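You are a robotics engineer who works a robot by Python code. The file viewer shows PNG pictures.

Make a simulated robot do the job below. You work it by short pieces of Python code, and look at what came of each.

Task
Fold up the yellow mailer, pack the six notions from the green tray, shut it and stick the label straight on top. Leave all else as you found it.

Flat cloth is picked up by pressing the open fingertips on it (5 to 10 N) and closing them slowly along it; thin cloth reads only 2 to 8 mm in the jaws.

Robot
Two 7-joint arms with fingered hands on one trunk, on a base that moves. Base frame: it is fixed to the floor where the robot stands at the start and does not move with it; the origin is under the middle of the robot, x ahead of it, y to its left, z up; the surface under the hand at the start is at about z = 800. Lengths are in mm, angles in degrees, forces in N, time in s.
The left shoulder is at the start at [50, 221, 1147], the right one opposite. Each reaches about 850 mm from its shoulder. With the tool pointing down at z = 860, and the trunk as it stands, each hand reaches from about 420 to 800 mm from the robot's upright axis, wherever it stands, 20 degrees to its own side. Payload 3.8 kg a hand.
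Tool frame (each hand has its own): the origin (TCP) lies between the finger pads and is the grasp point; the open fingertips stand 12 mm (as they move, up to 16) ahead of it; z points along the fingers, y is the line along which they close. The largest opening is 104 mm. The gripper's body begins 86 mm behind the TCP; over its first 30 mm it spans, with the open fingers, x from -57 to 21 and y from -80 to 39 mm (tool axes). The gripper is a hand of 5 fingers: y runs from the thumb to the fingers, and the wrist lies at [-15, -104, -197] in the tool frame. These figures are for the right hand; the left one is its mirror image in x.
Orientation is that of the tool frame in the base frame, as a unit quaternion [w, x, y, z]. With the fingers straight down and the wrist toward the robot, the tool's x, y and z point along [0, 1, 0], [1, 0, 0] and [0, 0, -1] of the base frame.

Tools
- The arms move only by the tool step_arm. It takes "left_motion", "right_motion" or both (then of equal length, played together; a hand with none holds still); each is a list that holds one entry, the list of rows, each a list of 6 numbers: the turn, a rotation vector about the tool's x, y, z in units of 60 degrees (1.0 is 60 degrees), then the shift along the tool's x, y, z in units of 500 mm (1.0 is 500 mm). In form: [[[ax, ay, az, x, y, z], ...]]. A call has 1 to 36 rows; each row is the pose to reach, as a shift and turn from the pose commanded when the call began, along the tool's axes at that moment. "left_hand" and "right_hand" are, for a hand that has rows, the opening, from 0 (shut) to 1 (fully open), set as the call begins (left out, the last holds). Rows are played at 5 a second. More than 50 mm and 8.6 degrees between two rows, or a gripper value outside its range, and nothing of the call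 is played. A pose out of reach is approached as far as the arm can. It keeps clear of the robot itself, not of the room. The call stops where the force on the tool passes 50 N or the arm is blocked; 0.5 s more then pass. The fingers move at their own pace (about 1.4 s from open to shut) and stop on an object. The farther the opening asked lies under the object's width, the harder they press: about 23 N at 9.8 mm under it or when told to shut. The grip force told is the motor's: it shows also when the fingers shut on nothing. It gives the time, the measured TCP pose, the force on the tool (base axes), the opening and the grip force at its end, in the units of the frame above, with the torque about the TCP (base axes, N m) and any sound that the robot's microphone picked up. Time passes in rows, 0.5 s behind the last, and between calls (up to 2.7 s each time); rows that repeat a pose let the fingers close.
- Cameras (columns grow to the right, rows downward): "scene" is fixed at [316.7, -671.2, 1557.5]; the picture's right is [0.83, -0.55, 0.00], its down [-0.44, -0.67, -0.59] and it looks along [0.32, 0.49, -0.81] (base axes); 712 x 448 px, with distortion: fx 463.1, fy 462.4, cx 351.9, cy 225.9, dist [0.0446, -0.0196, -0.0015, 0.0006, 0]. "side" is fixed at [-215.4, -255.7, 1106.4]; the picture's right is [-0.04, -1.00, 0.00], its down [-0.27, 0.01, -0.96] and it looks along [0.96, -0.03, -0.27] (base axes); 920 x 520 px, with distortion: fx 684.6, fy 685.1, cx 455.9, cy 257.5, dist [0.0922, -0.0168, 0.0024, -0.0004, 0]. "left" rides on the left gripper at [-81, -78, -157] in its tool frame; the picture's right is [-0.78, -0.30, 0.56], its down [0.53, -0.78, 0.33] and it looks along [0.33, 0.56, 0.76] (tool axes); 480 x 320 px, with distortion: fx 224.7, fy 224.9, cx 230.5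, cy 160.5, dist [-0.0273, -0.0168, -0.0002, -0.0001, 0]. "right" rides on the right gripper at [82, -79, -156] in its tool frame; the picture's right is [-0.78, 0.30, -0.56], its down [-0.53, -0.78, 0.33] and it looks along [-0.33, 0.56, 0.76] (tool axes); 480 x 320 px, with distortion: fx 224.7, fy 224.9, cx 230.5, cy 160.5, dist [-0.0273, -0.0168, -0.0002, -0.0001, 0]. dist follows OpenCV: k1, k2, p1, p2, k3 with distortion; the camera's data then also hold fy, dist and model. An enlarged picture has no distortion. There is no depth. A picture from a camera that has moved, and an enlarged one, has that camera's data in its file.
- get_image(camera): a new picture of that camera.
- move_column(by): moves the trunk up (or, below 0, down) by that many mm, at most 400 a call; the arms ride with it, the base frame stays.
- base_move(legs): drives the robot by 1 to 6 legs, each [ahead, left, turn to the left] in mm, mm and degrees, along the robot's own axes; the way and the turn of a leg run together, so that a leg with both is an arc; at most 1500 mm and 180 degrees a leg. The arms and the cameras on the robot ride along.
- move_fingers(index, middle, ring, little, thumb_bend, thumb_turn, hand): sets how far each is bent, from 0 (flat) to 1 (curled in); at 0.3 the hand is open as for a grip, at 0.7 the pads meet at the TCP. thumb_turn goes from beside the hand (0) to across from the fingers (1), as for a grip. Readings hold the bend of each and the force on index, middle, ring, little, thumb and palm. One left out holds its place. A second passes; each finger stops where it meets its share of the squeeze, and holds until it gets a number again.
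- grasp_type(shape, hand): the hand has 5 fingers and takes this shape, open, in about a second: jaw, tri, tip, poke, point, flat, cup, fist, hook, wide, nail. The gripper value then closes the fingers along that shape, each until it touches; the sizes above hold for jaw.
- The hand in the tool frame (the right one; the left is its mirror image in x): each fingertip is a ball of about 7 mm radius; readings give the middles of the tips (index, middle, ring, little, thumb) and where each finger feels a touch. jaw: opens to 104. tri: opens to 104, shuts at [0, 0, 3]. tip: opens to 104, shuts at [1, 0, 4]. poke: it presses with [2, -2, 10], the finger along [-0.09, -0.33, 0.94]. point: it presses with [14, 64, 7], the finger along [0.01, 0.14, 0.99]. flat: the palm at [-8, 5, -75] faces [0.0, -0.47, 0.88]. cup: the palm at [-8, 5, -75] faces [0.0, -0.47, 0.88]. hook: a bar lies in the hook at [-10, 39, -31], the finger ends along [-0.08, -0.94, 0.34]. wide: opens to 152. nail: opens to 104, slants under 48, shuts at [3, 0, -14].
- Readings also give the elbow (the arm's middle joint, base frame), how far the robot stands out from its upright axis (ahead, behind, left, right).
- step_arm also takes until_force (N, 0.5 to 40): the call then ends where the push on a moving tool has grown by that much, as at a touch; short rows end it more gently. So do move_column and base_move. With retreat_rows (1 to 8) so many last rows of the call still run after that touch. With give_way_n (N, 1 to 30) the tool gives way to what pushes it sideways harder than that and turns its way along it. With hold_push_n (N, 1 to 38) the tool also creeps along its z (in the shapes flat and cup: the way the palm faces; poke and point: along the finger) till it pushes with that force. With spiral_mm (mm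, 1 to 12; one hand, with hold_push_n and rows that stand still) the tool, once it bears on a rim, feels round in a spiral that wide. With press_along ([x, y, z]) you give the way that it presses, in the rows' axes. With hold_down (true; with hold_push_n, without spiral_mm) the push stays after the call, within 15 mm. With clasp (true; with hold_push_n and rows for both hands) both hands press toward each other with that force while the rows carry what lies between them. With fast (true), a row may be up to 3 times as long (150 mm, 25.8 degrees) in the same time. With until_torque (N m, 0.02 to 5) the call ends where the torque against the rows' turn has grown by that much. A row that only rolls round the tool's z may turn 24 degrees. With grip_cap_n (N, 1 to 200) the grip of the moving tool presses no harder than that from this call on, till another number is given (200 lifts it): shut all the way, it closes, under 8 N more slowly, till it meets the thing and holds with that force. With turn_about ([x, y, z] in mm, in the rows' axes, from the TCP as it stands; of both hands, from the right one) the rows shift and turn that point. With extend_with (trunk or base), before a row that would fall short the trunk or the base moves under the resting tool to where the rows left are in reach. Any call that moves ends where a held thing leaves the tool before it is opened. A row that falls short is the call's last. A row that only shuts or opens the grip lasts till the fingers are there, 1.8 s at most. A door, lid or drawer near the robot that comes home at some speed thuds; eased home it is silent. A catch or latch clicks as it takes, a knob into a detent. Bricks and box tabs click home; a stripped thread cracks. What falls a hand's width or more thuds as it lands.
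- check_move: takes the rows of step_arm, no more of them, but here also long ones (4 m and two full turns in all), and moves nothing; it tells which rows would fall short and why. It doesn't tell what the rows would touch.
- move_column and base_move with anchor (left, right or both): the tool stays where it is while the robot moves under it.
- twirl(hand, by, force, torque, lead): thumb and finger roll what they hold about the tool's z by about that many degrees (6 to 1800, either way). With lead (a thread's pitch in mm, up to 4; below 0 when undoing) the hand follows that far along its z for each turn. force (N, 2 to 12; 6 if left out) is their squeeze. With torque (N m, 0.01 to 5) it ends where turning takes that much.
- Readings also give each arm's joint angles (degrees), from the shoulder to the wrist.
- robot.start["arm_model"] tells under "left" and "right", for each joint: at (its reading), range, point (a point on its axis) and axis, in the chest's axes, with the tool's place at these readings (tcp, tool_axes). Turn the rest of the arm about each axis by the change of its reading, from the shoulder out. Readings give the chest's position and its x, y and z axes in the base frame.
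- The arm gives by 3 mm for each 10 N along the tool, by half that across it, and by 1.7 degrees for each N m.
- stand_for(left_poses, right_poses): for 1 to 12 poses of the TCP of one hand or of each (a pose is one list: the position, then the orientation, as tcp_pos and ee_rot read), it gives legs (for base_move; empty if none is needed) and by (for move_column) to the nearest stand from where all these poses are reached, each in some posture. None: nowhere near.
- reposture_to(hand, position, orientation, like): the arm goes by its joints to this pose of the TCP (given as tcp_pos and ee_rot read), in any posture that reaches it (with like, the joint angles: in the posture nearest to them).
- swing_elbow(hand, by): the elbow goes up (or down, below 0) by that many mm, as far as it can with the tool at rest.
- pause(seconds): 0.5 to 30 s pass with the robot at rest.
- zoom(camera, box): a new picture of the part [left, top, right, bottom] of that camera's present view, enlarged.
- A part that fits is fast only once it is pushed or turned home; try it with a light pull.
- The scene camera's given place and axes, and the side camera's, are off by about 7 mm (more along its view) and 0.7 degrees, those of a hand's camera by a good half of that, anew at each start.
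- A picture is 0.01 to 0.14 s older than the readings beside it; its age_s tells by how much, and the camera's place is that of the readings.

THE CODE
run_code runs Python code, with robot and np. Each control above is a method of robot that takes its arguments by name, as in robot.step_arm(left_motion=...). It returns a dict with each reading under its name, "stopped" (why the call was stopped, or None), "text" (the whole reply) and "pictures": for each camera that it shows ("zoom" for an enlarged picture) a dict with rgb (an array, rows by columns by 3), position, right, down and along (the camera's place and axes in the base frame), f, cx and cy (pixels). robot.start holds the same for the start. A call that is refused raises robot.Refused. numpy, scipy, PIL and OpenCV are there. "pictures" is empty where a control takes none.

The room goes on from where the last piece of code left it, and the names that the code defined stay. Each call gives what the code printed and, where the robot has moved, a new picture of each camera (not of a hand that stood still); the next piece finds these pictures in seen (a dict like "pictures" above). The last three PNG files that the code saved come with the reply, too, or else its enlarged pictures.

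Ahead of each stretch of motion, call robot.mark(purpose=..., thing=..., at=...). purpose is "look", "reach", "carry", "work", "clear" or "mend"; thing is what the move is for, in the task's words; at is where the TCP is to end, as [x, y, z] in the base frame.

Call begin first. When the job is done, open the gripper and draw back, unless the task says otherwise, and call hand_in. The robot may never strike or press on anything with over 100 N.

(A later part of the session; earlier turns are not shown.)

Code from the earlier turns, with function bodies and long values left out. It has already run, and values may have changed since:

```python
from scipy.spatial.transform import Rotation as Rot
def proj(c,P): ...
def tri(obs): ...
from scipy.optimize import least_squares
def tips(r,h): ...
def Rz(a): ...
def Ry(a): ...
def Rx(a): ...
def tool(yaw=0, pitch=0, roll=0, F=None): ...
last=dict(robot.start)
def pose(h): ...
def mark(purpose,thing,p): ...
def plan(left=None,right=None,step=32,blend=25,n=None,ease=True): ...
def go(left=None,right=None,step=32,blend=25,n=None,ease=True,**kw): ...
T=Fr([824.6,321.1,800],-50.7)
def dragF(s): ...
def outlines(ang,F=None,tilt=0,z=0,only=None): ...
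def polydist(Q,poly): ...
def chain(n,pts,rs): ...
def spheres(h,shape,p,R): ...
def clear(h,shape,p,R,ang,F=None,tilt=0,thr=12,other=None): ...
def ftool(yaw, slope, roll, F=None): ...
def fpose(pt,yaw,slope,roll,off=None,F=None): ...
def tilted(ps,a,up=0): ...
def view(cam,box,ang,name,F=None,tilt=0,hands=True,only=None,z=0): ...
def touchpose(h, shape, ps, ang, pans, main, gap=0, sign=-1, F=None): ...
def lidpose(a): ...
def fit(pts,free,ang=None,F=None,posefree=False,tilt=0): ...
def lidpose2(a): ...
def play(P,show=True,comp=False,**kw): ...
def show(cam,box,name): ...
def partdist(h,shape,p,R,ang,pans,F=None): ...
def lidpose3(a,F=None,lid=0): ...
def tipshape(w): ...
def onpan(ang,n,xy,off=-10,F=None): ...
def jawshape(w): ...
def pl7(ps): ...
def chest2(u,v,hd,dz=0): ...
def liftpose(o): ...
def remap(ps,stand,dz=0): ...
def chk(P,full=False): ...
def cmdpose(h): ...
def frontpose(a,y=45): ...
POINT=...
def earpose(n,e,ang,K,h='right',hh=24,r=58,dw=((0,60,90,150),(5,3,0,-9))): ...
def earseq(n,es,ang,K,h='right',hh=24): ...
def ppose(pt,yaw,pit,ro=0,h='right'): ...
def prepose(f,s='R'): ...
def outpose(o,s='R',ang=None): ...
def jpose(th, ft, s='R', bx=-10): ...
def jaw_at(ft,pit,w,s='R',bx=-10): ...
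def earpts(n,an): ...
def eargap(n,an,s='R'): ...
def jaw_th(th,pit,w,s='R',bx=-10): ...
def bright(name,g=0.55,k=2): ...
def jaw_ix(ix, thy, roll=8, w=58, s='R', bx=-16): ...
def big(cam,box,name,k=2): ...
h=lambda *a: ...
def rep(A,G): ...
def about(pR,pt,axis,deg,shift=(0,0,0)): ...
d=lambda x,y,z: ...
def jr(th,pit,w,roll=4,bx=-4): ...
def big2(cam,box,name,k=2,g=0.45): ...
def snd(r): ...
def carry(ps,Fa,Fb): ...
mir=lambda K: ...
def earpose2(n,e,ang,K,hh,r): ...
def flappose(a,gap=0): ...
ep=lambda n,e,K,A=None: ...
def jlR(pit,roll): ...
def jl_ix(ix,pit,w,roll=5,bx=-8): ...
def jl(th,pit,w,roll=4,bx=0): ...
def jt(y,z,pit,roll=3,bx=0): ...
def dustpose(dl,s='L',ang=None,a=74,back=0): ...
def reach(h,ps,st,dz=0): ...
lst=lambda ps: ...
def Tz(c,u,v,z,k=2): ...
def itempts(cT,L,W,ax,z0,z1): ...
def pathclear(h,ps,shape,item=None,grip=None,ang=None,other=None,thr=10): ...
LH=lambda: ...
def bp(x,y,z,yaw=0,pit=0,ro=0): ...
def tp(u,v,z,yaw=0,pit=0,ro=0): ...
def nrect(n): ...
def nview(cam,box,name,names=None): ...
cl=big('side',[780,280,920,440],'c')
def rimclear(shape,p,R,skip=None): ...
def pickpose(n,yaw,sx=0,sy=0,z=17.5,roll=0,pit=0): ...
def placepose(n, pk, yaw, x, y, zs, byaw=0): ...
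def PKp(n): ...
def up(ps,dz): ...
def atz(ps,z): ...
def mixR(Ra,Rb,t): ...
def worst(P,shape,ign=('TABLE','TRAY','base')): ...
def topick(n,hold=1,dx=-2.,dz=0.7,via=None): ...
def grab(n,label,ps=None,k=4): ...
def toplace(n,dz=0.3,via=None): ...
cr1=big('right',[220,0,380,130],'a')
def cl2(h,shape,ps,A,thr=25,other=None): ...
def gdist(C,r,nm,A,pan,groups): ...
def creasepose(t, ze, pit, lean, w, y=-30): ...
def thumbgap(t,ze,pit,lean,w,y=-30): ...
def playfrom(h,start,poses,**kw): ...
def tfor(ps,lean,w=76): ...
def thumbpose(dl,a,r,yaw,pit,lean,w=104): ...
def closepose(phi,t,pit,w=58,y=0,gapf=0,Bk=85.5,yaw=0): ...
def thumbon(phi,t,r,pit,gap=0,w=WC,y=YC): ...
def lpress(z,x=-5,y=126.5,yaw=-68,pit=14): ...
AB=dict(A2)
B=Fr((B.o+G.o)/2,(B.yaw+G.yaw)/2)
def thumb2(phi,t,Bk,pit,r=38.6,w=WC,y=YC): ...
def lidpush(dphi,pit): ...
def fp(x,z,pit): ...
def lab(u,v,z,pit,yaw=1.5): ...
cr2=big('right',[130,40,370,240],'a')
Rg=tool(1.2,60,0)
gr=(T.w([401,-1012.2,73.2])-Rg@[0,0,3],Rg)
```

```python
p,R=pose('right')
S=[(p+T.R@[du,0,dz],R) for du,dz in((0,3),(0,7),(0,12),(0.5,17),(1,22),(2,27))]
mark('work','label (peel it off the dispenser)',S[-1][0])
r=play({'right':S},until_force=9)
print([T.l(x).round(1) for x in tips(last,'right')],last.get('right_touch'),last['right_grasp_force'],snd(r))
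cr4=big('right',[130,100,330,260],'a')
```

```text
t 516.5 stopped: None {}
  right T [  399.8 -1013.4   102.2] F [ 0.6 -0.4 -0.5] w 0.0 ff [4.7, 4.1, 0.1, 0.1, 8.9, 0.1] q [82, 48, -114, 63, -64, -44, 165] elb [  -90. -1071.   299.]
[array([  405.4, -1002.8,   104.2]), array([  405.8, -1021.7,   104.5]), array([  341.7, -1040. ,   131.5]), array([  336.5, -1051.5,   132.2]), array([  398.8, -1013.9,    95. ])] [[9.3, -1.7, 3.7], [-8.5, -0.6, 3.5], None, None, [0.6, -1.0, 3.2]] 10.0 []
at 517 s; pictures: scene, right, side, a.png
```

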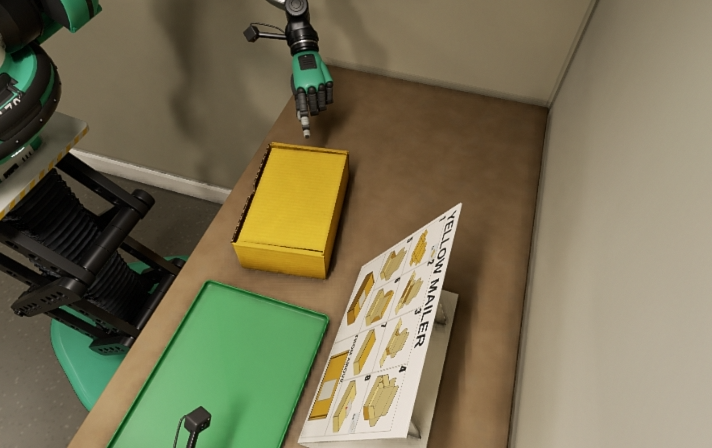

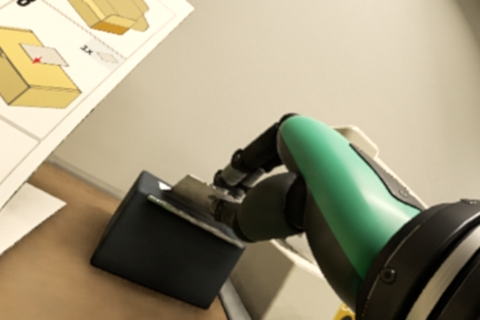

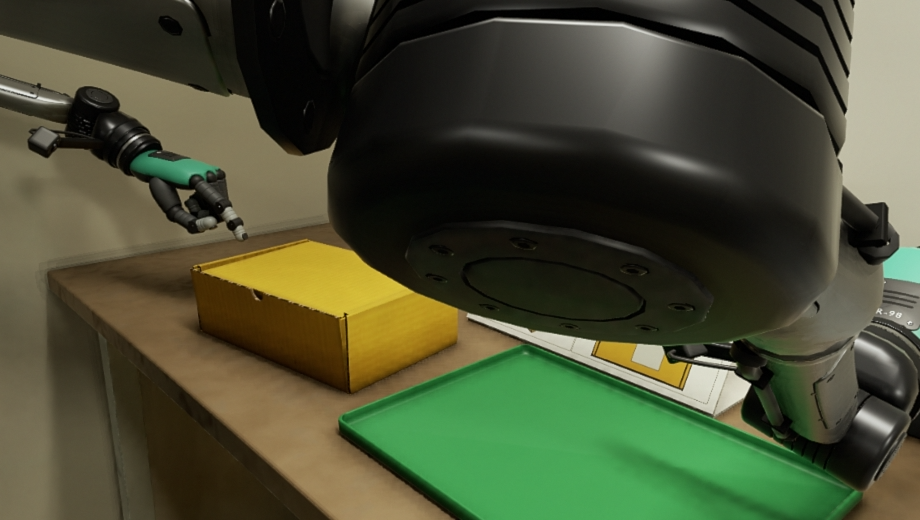

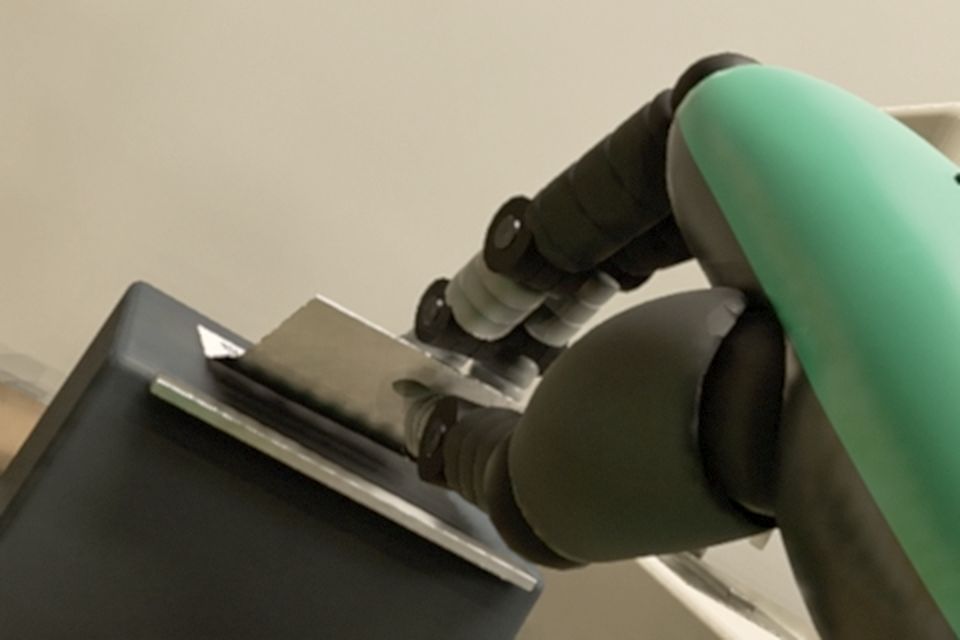

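```python
p,R=pose('right')
W=[(p+T.R@[4,0,22],tool(1.2,64,0)),(p+T.R@[2,0,48],tool(1.2,70,0))]
mark('work','label (peel it off the dispenser)',W[-1][0])
r=go(right=W,step=12,blend=10,until_force=7)
print([T.l(x).round(1) for x in tips(last,'right')],last.get('right_touch'),last['right_grasp_force'],snd(r))
cr4=big('right',[100,100,330,300],'a')
```

```text
t 519.0 stopped: None {}
  right T [  401.6 -1013.8   151.7] F [ 0.2  0.2 -0.8] w 0.0 ff [4.7, 4.1, 0.0, 0.0, 8.9, 0.0] q [81, 49, -111, 63, -68, -52, 166] elb [  -94. -1072.   300.]
[array([  406.3, -1004.2,   152.9]), array([  407.1, -1022.1,   154.9]), array([  339.1, -1040.1,   170. ]), array([  333.8, -1051.6,   169.7]), array([  401.9, -1014.1,   144.4])] [[8.6, -2.3, 3.8], [-9.3, -0.3, 3.2], None, None, [-0.2, -1.0, 3.7]] 9.5 []
at 519 s; pictures: scene, right, side, a.png
```

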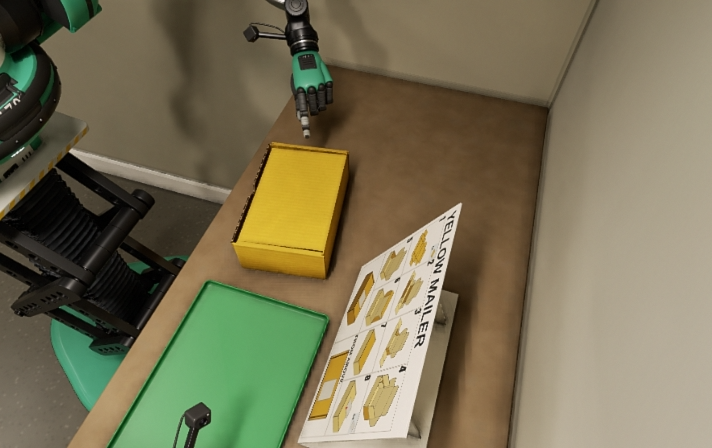

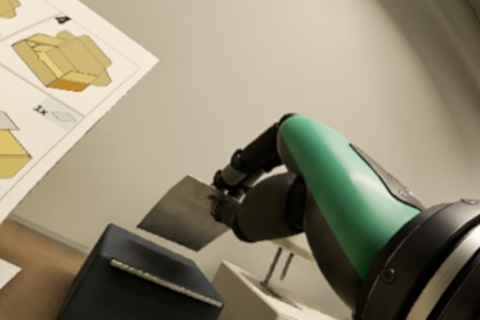

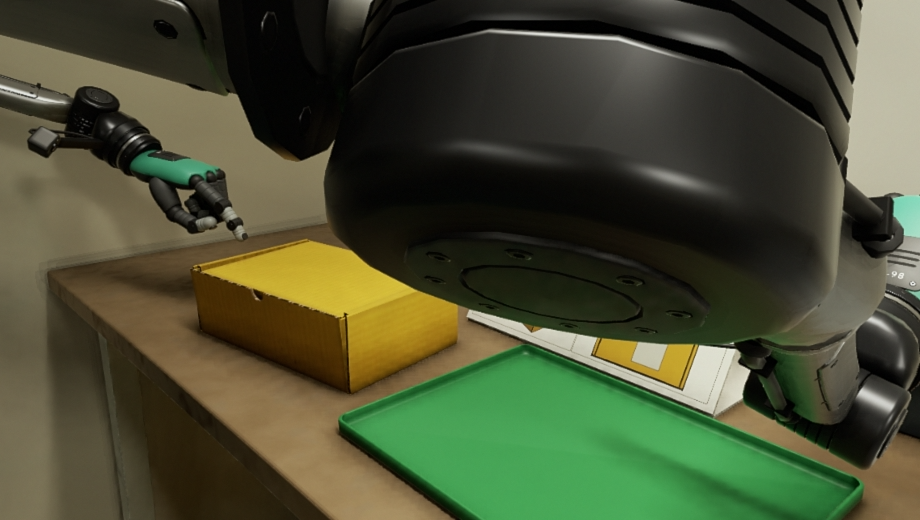

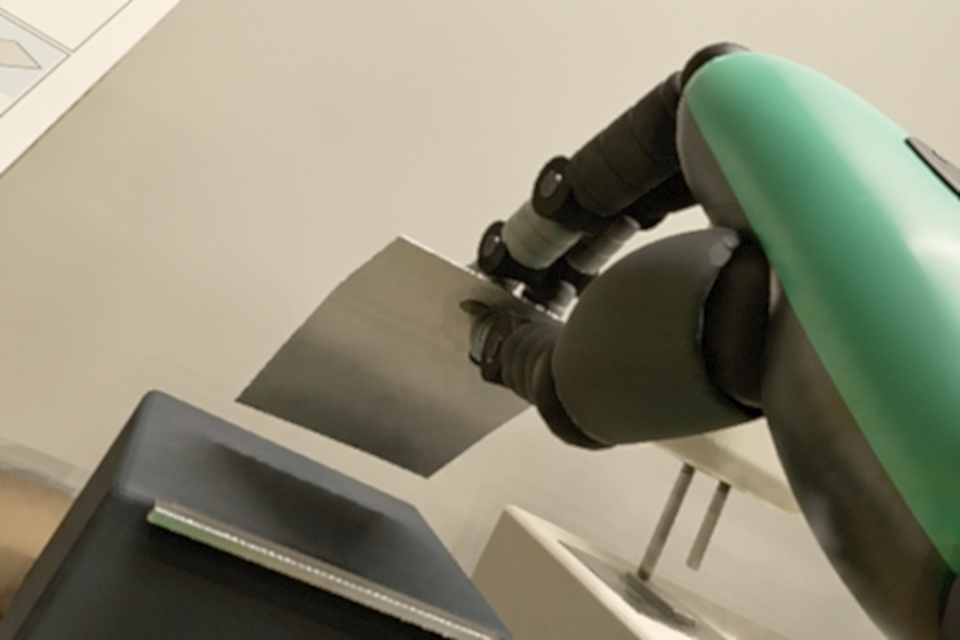

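```python
p,R=pose('right')
hov=bp(-46,-20,142,0,78)
W=[tp(255,-985,168,2,73),tp(170,-800,168,6,77),(hov[0]+d(0,-50,16),hov[1]),hov]
P=plan(right=W,step=36,blend=45);print(len(P['right']))
if 'every row' in chk(P)['text']:
    mark('carry','label',bp(-46,-20,100)[0])
    r=play(P)
    print(last.get('right_touch'),B.l(pose('right')[0]))
    c7=big('scene',[210,130,360,290],'a')
    c9=big('side',[180,150,480,400],'b')
    cL=big('left',[100,0,360,200],'c')
```

```text
22
every row is in reach
t 523.7 stopped: None {}
  right T [ 121.7 -539.7  142.8] F [ 0.1  0.  -0.1] w 0.0 ff [4.9, 3.7, 0.0, 0.0, 8.4, 0.0] q [60, 11, -108, 98, -65, -96, 104] elb [ -65. -898.  188.]
[[7.6, -2.6, 3.4], [-9.9, -1.0, 3.2], None, None, [0.4, -2.2, 2.8]] [-46.24388282 -20.53923729 139.8       ]
at 524 s; pictures: scene, right, side, a.png, b.png, c.png
```

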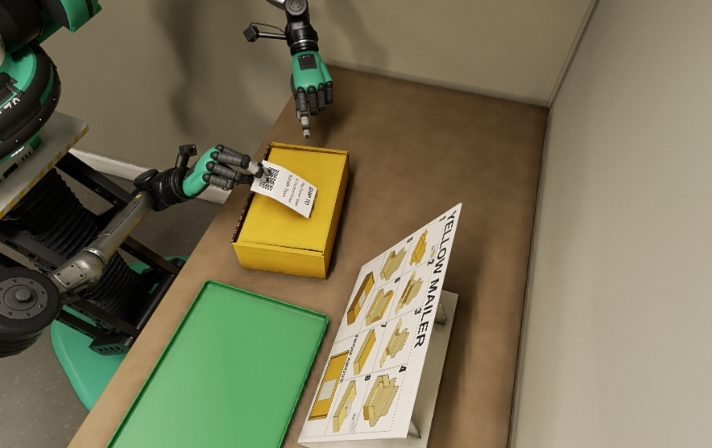

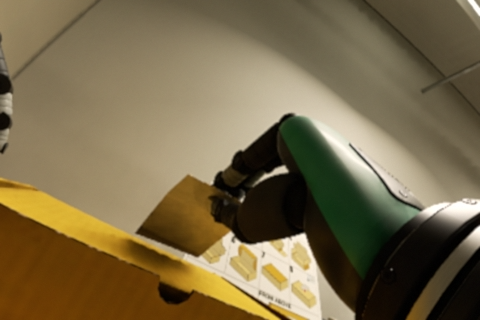

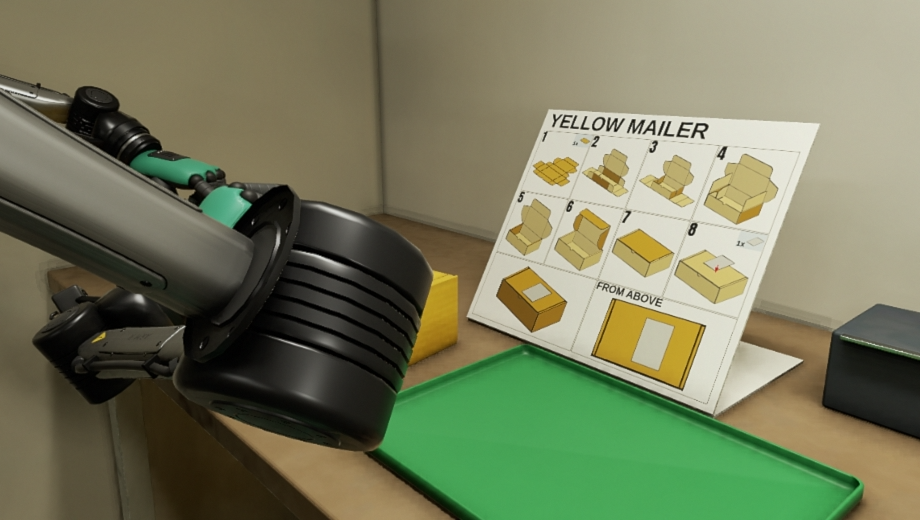

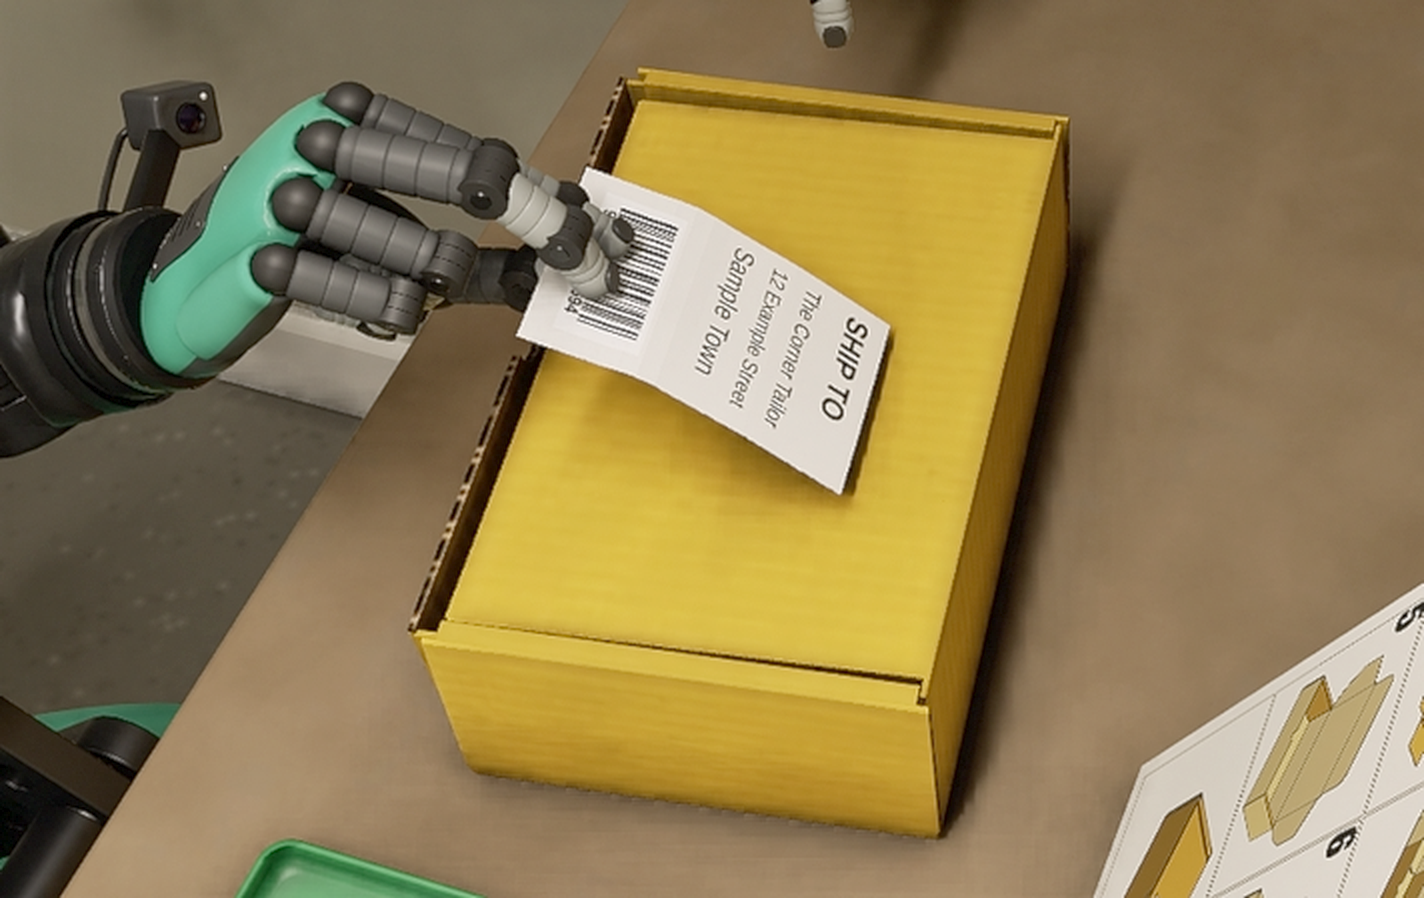

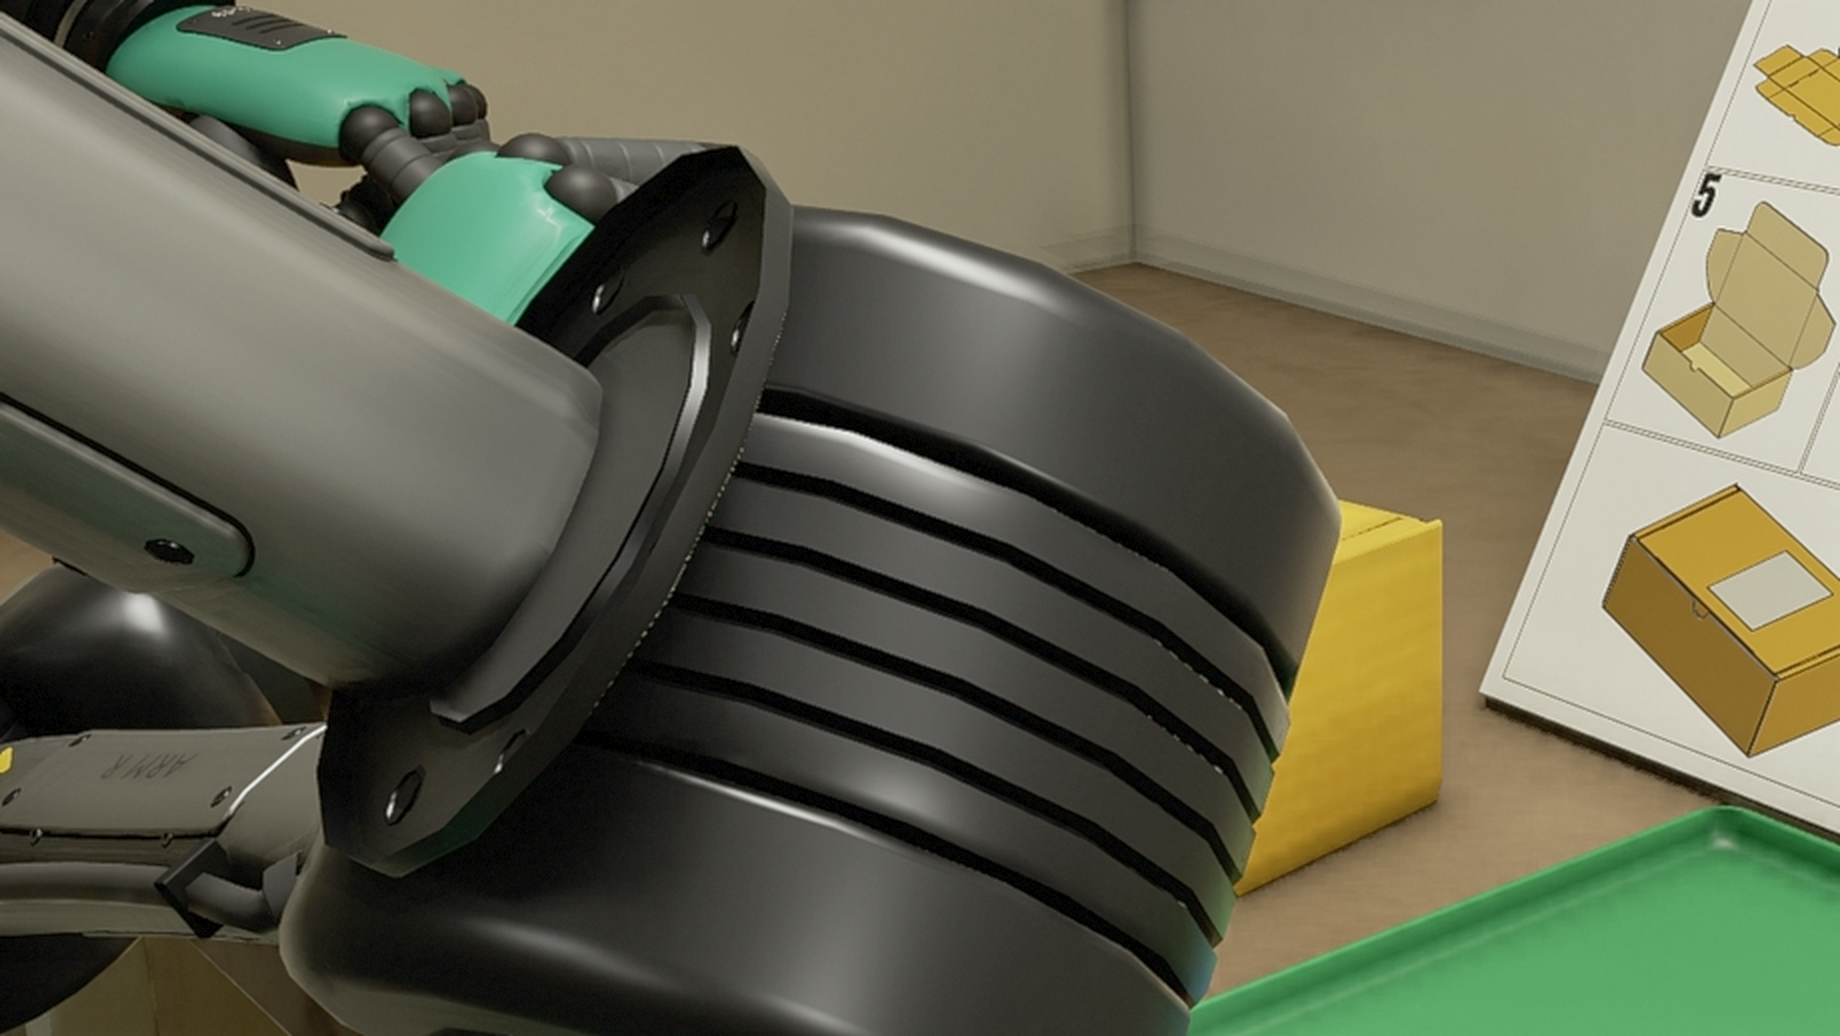

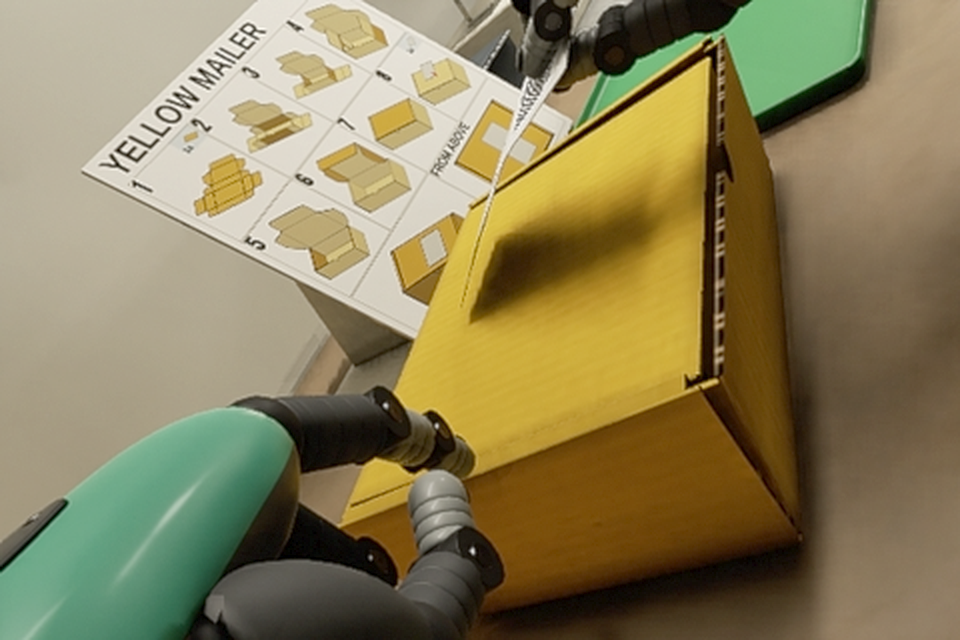

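```python
cr5=big('right',[120,160,260,270],'a')
c8=big('scene',[240,150,330,230],'b')
cL2=big('left',[190,0,310,120],'c')
```

```text
at 524 s; pictures: a.png, b.png, c.png
```

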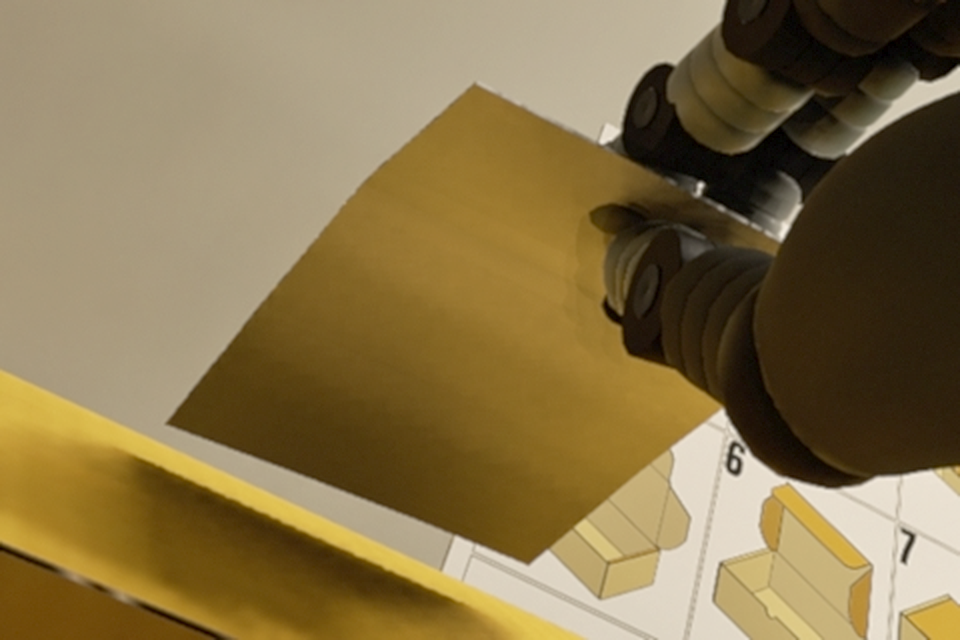

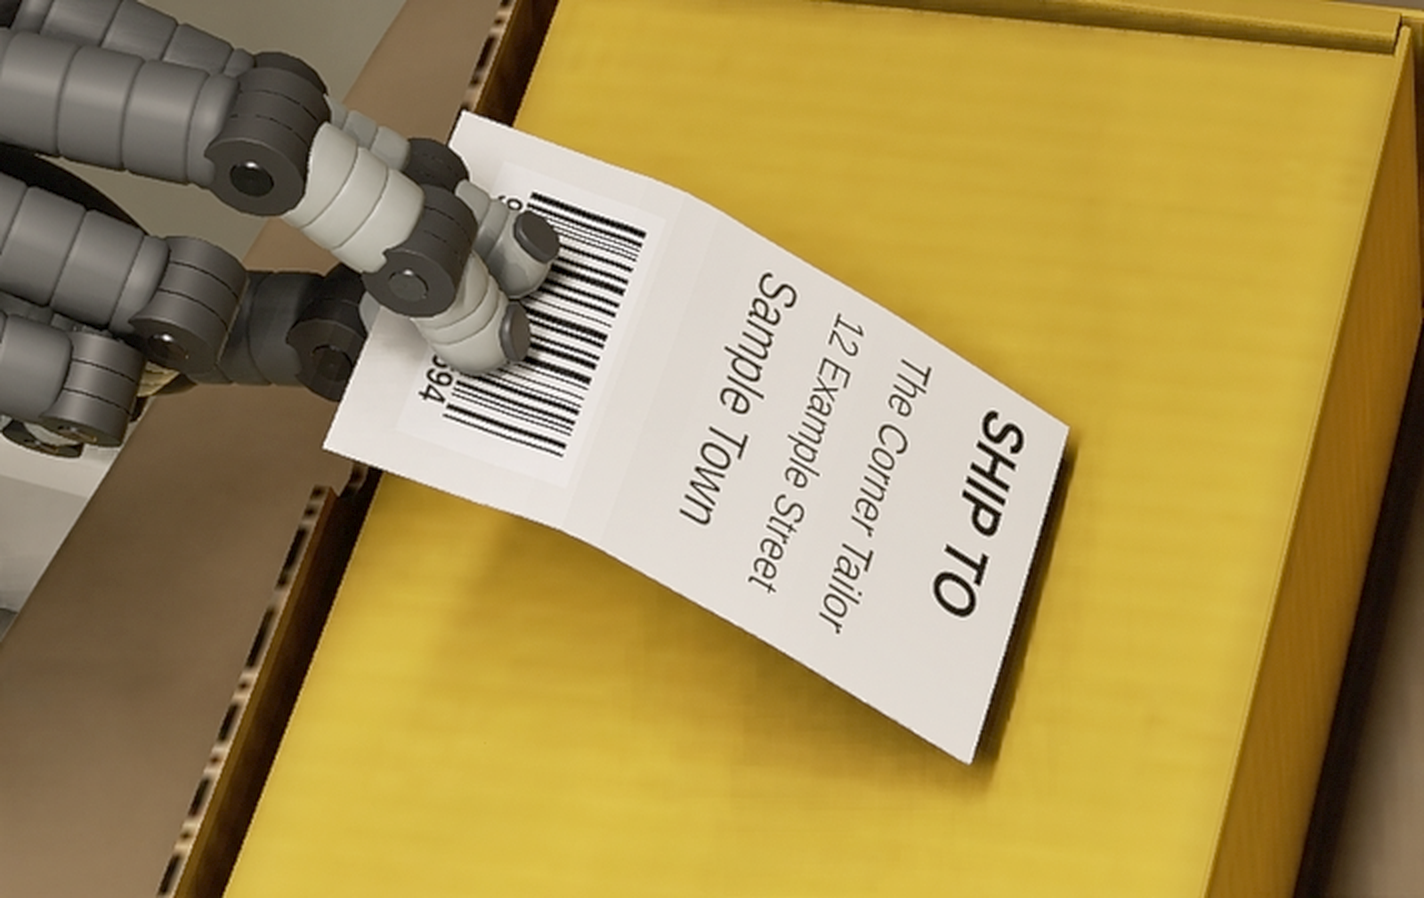

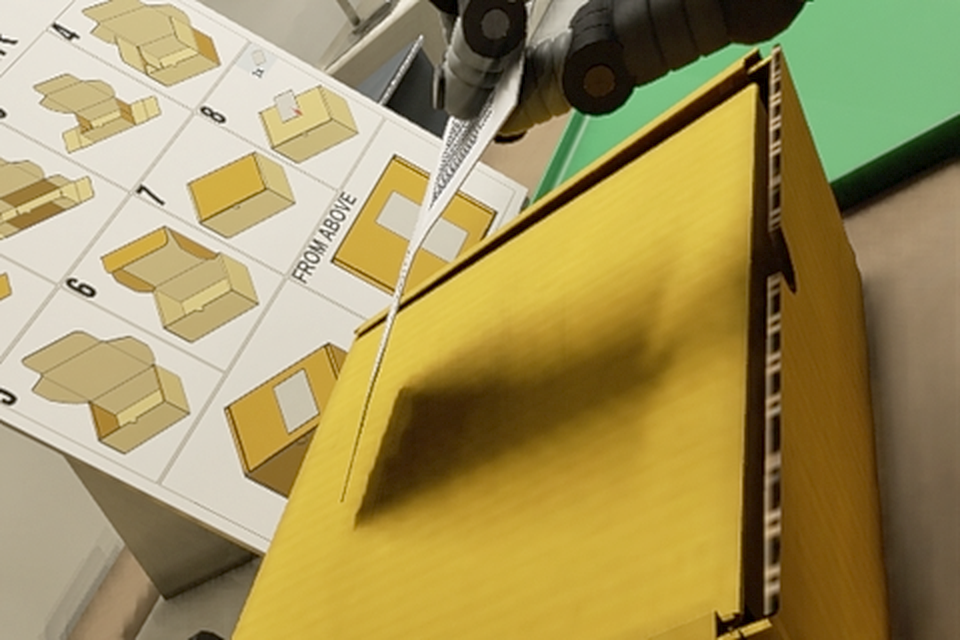

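```python
AS={**AB,'Bk':91.5,'lid':90.3,'tuck':89}
pts=[(c7,'OR',(-80,-129,-3),h(469,769)),(c7,'OR',(80,-129,-3),h(939,837)),(c7,'OR',(80,-208,-3),h(929,709)),(c7,'OR',(-80,-208,-3),h(420,644)),(c7,'F',(-158,-125.5,-1.5),h(413,628)),(c7,'F',(-158,125.5,-1.5),h(622,79)),
(c7,'OL',(80,208,-3),h(1069,118)),(c7,'OL',(-80,208,-3),h(640,69)),(c7,'lid',(313,118.5,-3),h(639,100)),(c7,'lid',(313,-118.5,-3),h(446,619)),(c7,'lid',(158.5,118.5,-3),h(1054,139)),(c7,'lid',(158.5,-118.5,-3),h(923,680))]
AS,G=fit(pts,['F','Bk','lid'],AS,F=B,posefree=True)
print([G.l(onpan(AS,'lid',(a,0),-3,F=G)).round(1) for a in(158.5,313)])
LB={}
for nm_,obs in(('FL',[(c8,464,111),(cr5,476,82)]),('BL',[(c8,1069,427),(cr5,166,423),(cL2,343,501)]),('BR',[(c8,971,765),(cr5,528,565)]),('HL',[(c8,700,197),(cr5,360,188)])):
    x,e=tri([(c,*h(u,v)) for c,u,v in obs]);LB[nm_]=G.l(x);print(nm_,G.l(x).round(1),e)
for nm_,a,b,z in(('front',(464,111),(323,447),LB['FL'][2]),('far',(1069,427),(971,765),(LB['BL'][2]+LB['BR'][2])/2)):
    P1_,P2_=[G.l(T.w(np.r_[Tz(c8,*q,z+3)[:2],z+3])) for q in(a,b)];print(nm_,P1_.round(1),P2_.round(1),np.linalg.norm(P1_-P2_).round(1),np.degrees(np.arctan2(P2_[0]-P1_[0],P1_[1]-P2_[1])).round(2))
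print((G.R.T@pose('right')[1]).round(3),G.l(pose('right')[0]))
```

```text
{'F': 86.0, 'Bk': 92.2, 'lid': 89.9, 'DR': 101.3, 'FL': 90, 'FR': 90, 'BL': 90, 'BR': 90, 'OL': 90, 'OR': 90, 'SL': 75, 'SR': 75, 'IL': 105, 'IR': 105, 'DL': 102.6, 'tuck': 89} res [0.7, 2.0, -0.3, 1.5, -1.0, 1.2, 0.7, -0.2, -0.6, 0.7, 0.6, -1.3, -0.7, -1.2, 0.3, -1.3, 0.7, -0.7, -0.4, 0.8, -0.3, -1.4, 0.2, -0.8] [ 164.9 -512.1    3. ] 8.9
[array([76.9,  0. , 78.4]), array([-77.5,   0. ,  72.8])]
FL [-60.6  22.3 136.3] [0.1, 0.1]
BL [37.2 16.4 82.7] [1.1, 2.2, 2.7]
BR [ 38.1 -57.9  85. ] [0.3, 0.3]
HL [-22.1  20.9 123.8] [0.3, 0.3]
front [-60.6  22.5 136.3] [-62.5 -51.1 136.3] 73.6 -1.48
far [38.6 15.5 83.9] [ 37.7 -57.3  83.9] 72.8 -0.69
[[-0.002  0.206  0.979]
 [ 1.     0.002  0.001]
 [-0.002  0.979 -0.206]] [-46.95716714 -20.60001373 139.8       ]
at 524 s; pictures: none, as the robot has not moved
```

```python
B=G
LW,LL=76.4,115.5
def labpts(x):
    # x: front-edge middle (3), yaw, droop, roll, bend, tab length   (box frame)
    R1=Rz(x[3])@Rx(x[5])@Ry(x[4]);R2=R1@Ry(x[6]);o=np.array(x[:3]);hn=o+R1@[x[7],0,0];f=hn+R2@[LL-x[7],0,0];y=R1[:,1]*LW/2
    return {'FL':o+y,'FR':o-y,'HL':hn+y,'HR':hn-y,'BL':f+y,'BR':f-y,'R1':R1,'o':o}
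def labfit(obs,x0,w={}):
    def rs(x):
        P_=labpts(x);r=[]
        for c,n,uv,wt in obs:
            X=B.w(P_[n]);r+=list(wt*(proj(c,X)-uv)/c['f']*np.linalg.norm(X-c['position']))
        return np.r_[r,(x[7]-41)*.2]
    s=least_squares(rs,x0);print(s.x.round(2),s.fun.round(1).tolist());return s.x
obs=[(c8,'FL',h(464,111),1),(c8,'FR',h(323,447),1),(c8,'BL',h(1069,427),1),(c8,'BR',h(971,765),1),(c8,'HL',h(700,197),.3),(c8,'HR',h(580,535),.3),
 (cr5,'FL',h(476,82),.6),(cr5,'BL',h(166,423),.6),(cr5,'BR',h(528,565),.6),(cr5,'HL',h(360,188),.2)]
xl=labfit(obs,[-61,-15,138,0,18,-3,17,40]);print({k:v.round(1) for k,v in labpts(xl).items() if k not in('R1',)})
xl2=labfit(obs[:6],xl)
p,R=pose('right');print([(labpts(xl)['R1'].T@(B.l(p+R@np.array(t_))-xl[:3])).round(1) for t_ in last['right_touch'] if t_])
```

```text
[-60.67 -16.41 138.82  -0.21  15.83  -3.21  21.35  41.35] [-0.2, 0.3, -0.2, -0.2, 0.5, 0.1, 0.0, -0.1, 0.3, -0.2, 0.0, -0.3, 0.4, -0.1, -0.4, -0.0, 0.2, 0.3, 0.1, -0.4, 0.1]
{'FL': array([-60.5,  21.7, 136.7]), 'FR': array([-60.8, -54.5, 141. ]), 'HL': array([-20.7,  21. , 125.4]), 'HR': array([-21. , -55.3, 129.7]), 'BL': array([38.3, 18.2, 80.7]), 'BR': array([ 38. , -58.1,  85. ]), 'o': array([-60.7, -16.4, 138.8])}
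[-61.82 -13.59 135.64  -0.17  18.53  -2.49  18.09  41.06] [-0.2, 0.1, 0.2, -0.1, 0.1, -0.1, -0.1, 0.1, 0.1, 0.0, -0.1, -0.0, 0.0]
[array([16.4,  3.6,  2.5]), array([ 16.5, -14. ,   3.2]), array([15.9, -3.6,  2.5])]
at 524 s; pictures: none, as the robot has not moved
```

```python
p,R=pose('right');P0=labpts(xl);Rtab=B.R@P0['R1'];otab=B.w(xl[:3])
relp,relR=Rtab.T@(p-otab),Rtab.T@R
XF,YL=57.6,-20.3;ZF=78.4-(76.9-XF)*5.6/154.4+0.6
def layed(al,be,dz=0):
    hn=np.array([XF-(LL-xl[7])*np.cos(np.radians(be)),YL,ZF+dz+(LL-xl[7])*np.sin(np.radians(be))]);R1=Ry(al)
    o=hn-R1@[xl[7],0,0];Rw=B.R@R1;return (B.w(o)+Rw@relp,Rw@relR)
t0=layed(xl[4],xl[4]+xl[6],3)
print(B.l(t0[0]),B.l(p))
mark('carry','label',layed(40,-2)[0])
r=go(right=[t0],n=4)
print(B.l(pose('right')[0]),np.degrees(Rot.from_matrix(B.R.T@pose('right')[1]@t0[1].T@B.R).as_rotvec()))
cr5=big('right',[120,160,260,270],'a')
c8=big('scene',[240,150,330,230],'b')
```

```text
[-27.54041902 -24.48952282 138.13099286] [-46.95716714 -20.60001373 139.8       ]
t 524.9 stopped: None {}
  right T [ 141.4 -539.7  141. ] F [-0.1 -0.2 -0.5] w 0.0 ff [4.8, 3.3, 0.1, 0.0, 8.3, 0.0] q [60, 11, -106, 95, -64, -94, 109] elb [ -68. -901.  187.]
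[-27.44069178 -23.67364182 138.        ] [0.10352083 0.14702128 0.17708489]
at 525 s; pictures: scene, right, side, a.png, b.png
```

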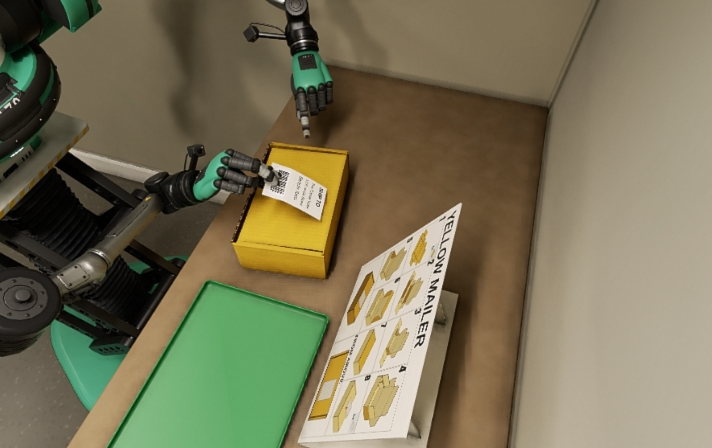

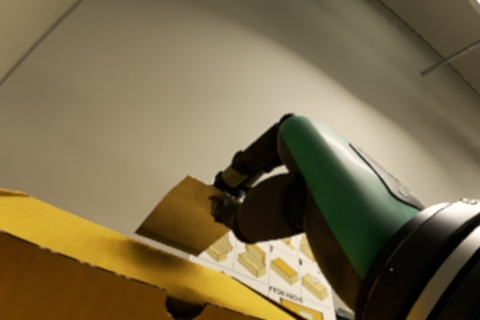

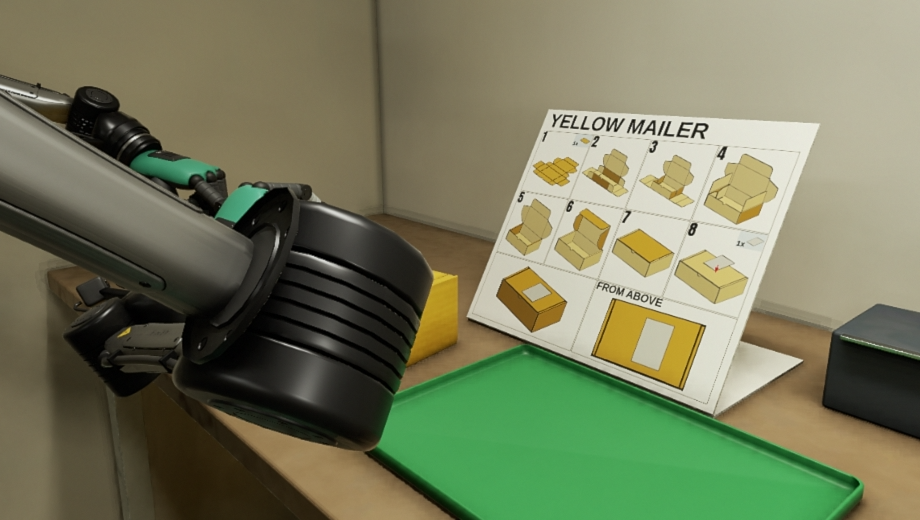

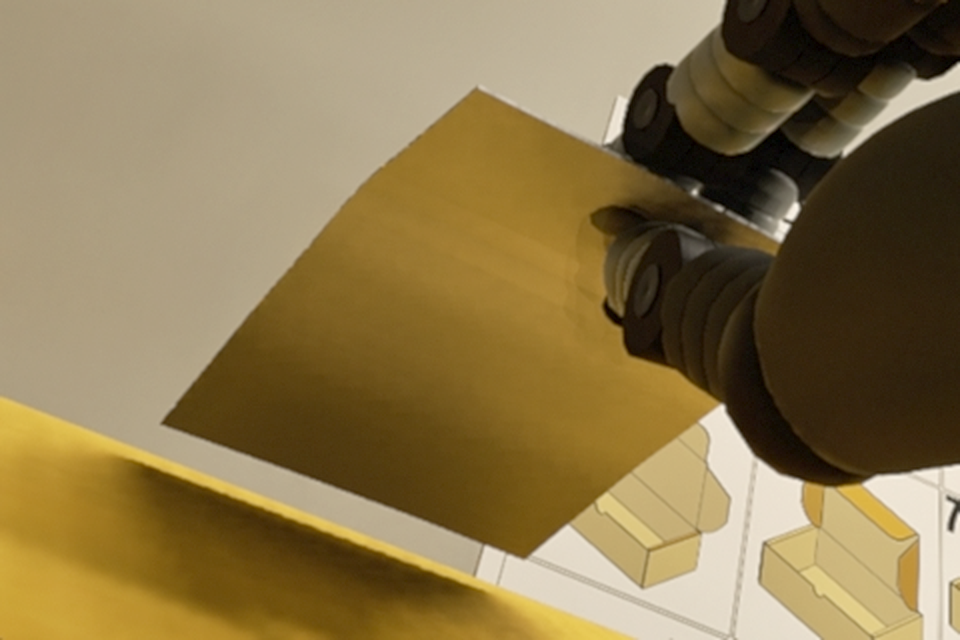

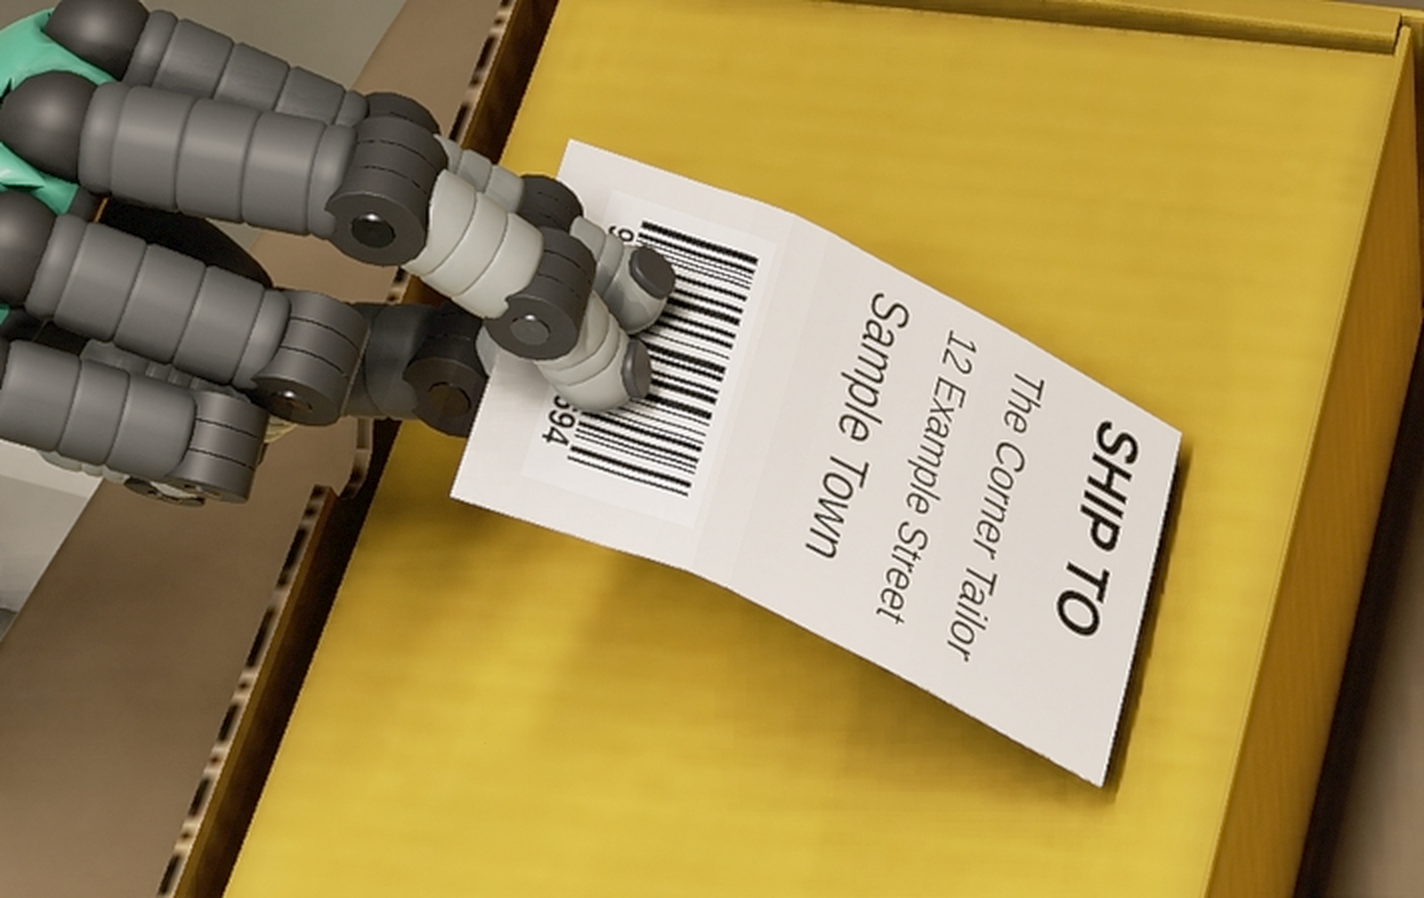

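```python
obs=[(c8,'FL',h(569,139),1),(c8,'FR',h(450,495),1),(c8,'BL',h(1182,434),1),(c8,'BR',h(1103,788),1),(c8,'HL',h(808,220),.3),(c8,'HR',h(708,579),.3),
 (cr5,'FL',h(479,86),.6),(cr5,'BL',h(161,423),.6),(cr5,'BR',h(526,558),.6),(cr5,'HL',h(360,188),.2)]
xl=labfit(obs,xl+[20,-4,0,0,0,3,0,0]);print({k:v.round(1) for k,v in labpts(xl).items() if k not in('R1',)})
# lid's back edge in the same picture
e_=[B.l(T.w(np.r_[Tz(c8,*q,81.4)[:2],81.4])) for q in((1391,57),(1204,897))];print(e_,np.degrees(np.arctan2(e_[1][0]-e_[0][0],e_[0][1]-e_[1][1])))
p,R=pose('right');P0=labpts(xl);Rtab=B.R@P0['R1'];otab=B.w(xl[:3]);relp,relR=Rtab.T@(p-otab),Rtab.T@R
b0=xl[4]+xl[6]
ARC=[layed(xl[4]+(38-xl[4])*s,b0+(-1-b0)*s) for s in(0,.2,.4,.6,.8,1)]
TRI=[c for c in jawshape(1) if c[0] in('index','middle','thumb')]+[c for c in POINT if c[0]=='curl' and c[1][0]<-20]
for ps in ARC: print(B.l(ps[0]).round(1),cl2('right',TRI,ps,AS,thr=14),clear('right',TRI,*ps,AS,thr=25).get('TABLE'))
lh=lpress(108,x=24,y=-20,pit=12);pl_,Rl_=pose('left')
WL=[(pl_+d(8,-25,22),Rl_),lh]
print(B.l(tips(last,'left')[0]),clear('left',POINT,*lpress(82,x=24,y=-20,pit=12),AS,other=('right',TRI,*ARC[-1])),cl2('left',POINT,lpress(82,x=24,y=-20,pit=12),AS,thr=20))
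```

```text
[-40.36 -21.31 138.77   1.34  16.44  -0.75  20.24  41.21] [-0.2, 0.3, -0.3, -0.2, 0.4, 0.0, 0.1, -0.1, 0.3, -0.2, 0.0, -0.4, 0.3, -0.2, -0.3, 0.1, 0.2, 0.3, 0.0, -0.2, 0.0]
{'FL': array([-41.3,  16.9, 138.3]), 'FR': array([-39.5, -59.5, 139.3]), 'HL': array([ -1.7,  17.6, 126.6]), 'HR': array([  0. , -58.7, 127.6]), 'BL': array([57.8, 18.5, 82.2]), 'BR': array([ 59.6, -57.9,  83.2]), 'o': array([-40.4, -21.3, 138.8])}
[array([ 76.57291265, 115.8581907 ,  78.4       ]), array([ 78.746199  , -73.25417491,  78.4       ])] 0.658416247835267
[-28.6 -23.  133.5] {} None
[-33.1 -23.  127.3] {} None
[-36.2 -23.  120.4] {} None
[-38.  -23.  112.9] {} None
[-38.5 -23.  105. ] {'F:thumb': 14.0} None
[-37.5 -23.   96.9] {'F:thumb': 9.0, 'lid:thumb': 7.0, 'tuck:thumb': 13.0} None
[ -7.72983916 142.99217121  96.25833446] {'lid': (-2.0, 'index')} {'lid:curl': 17.0, 'lid:index': -2.0, 'lid:thumb': 16.0}
at 525 s; pictures: none, as the robot has not moved
```

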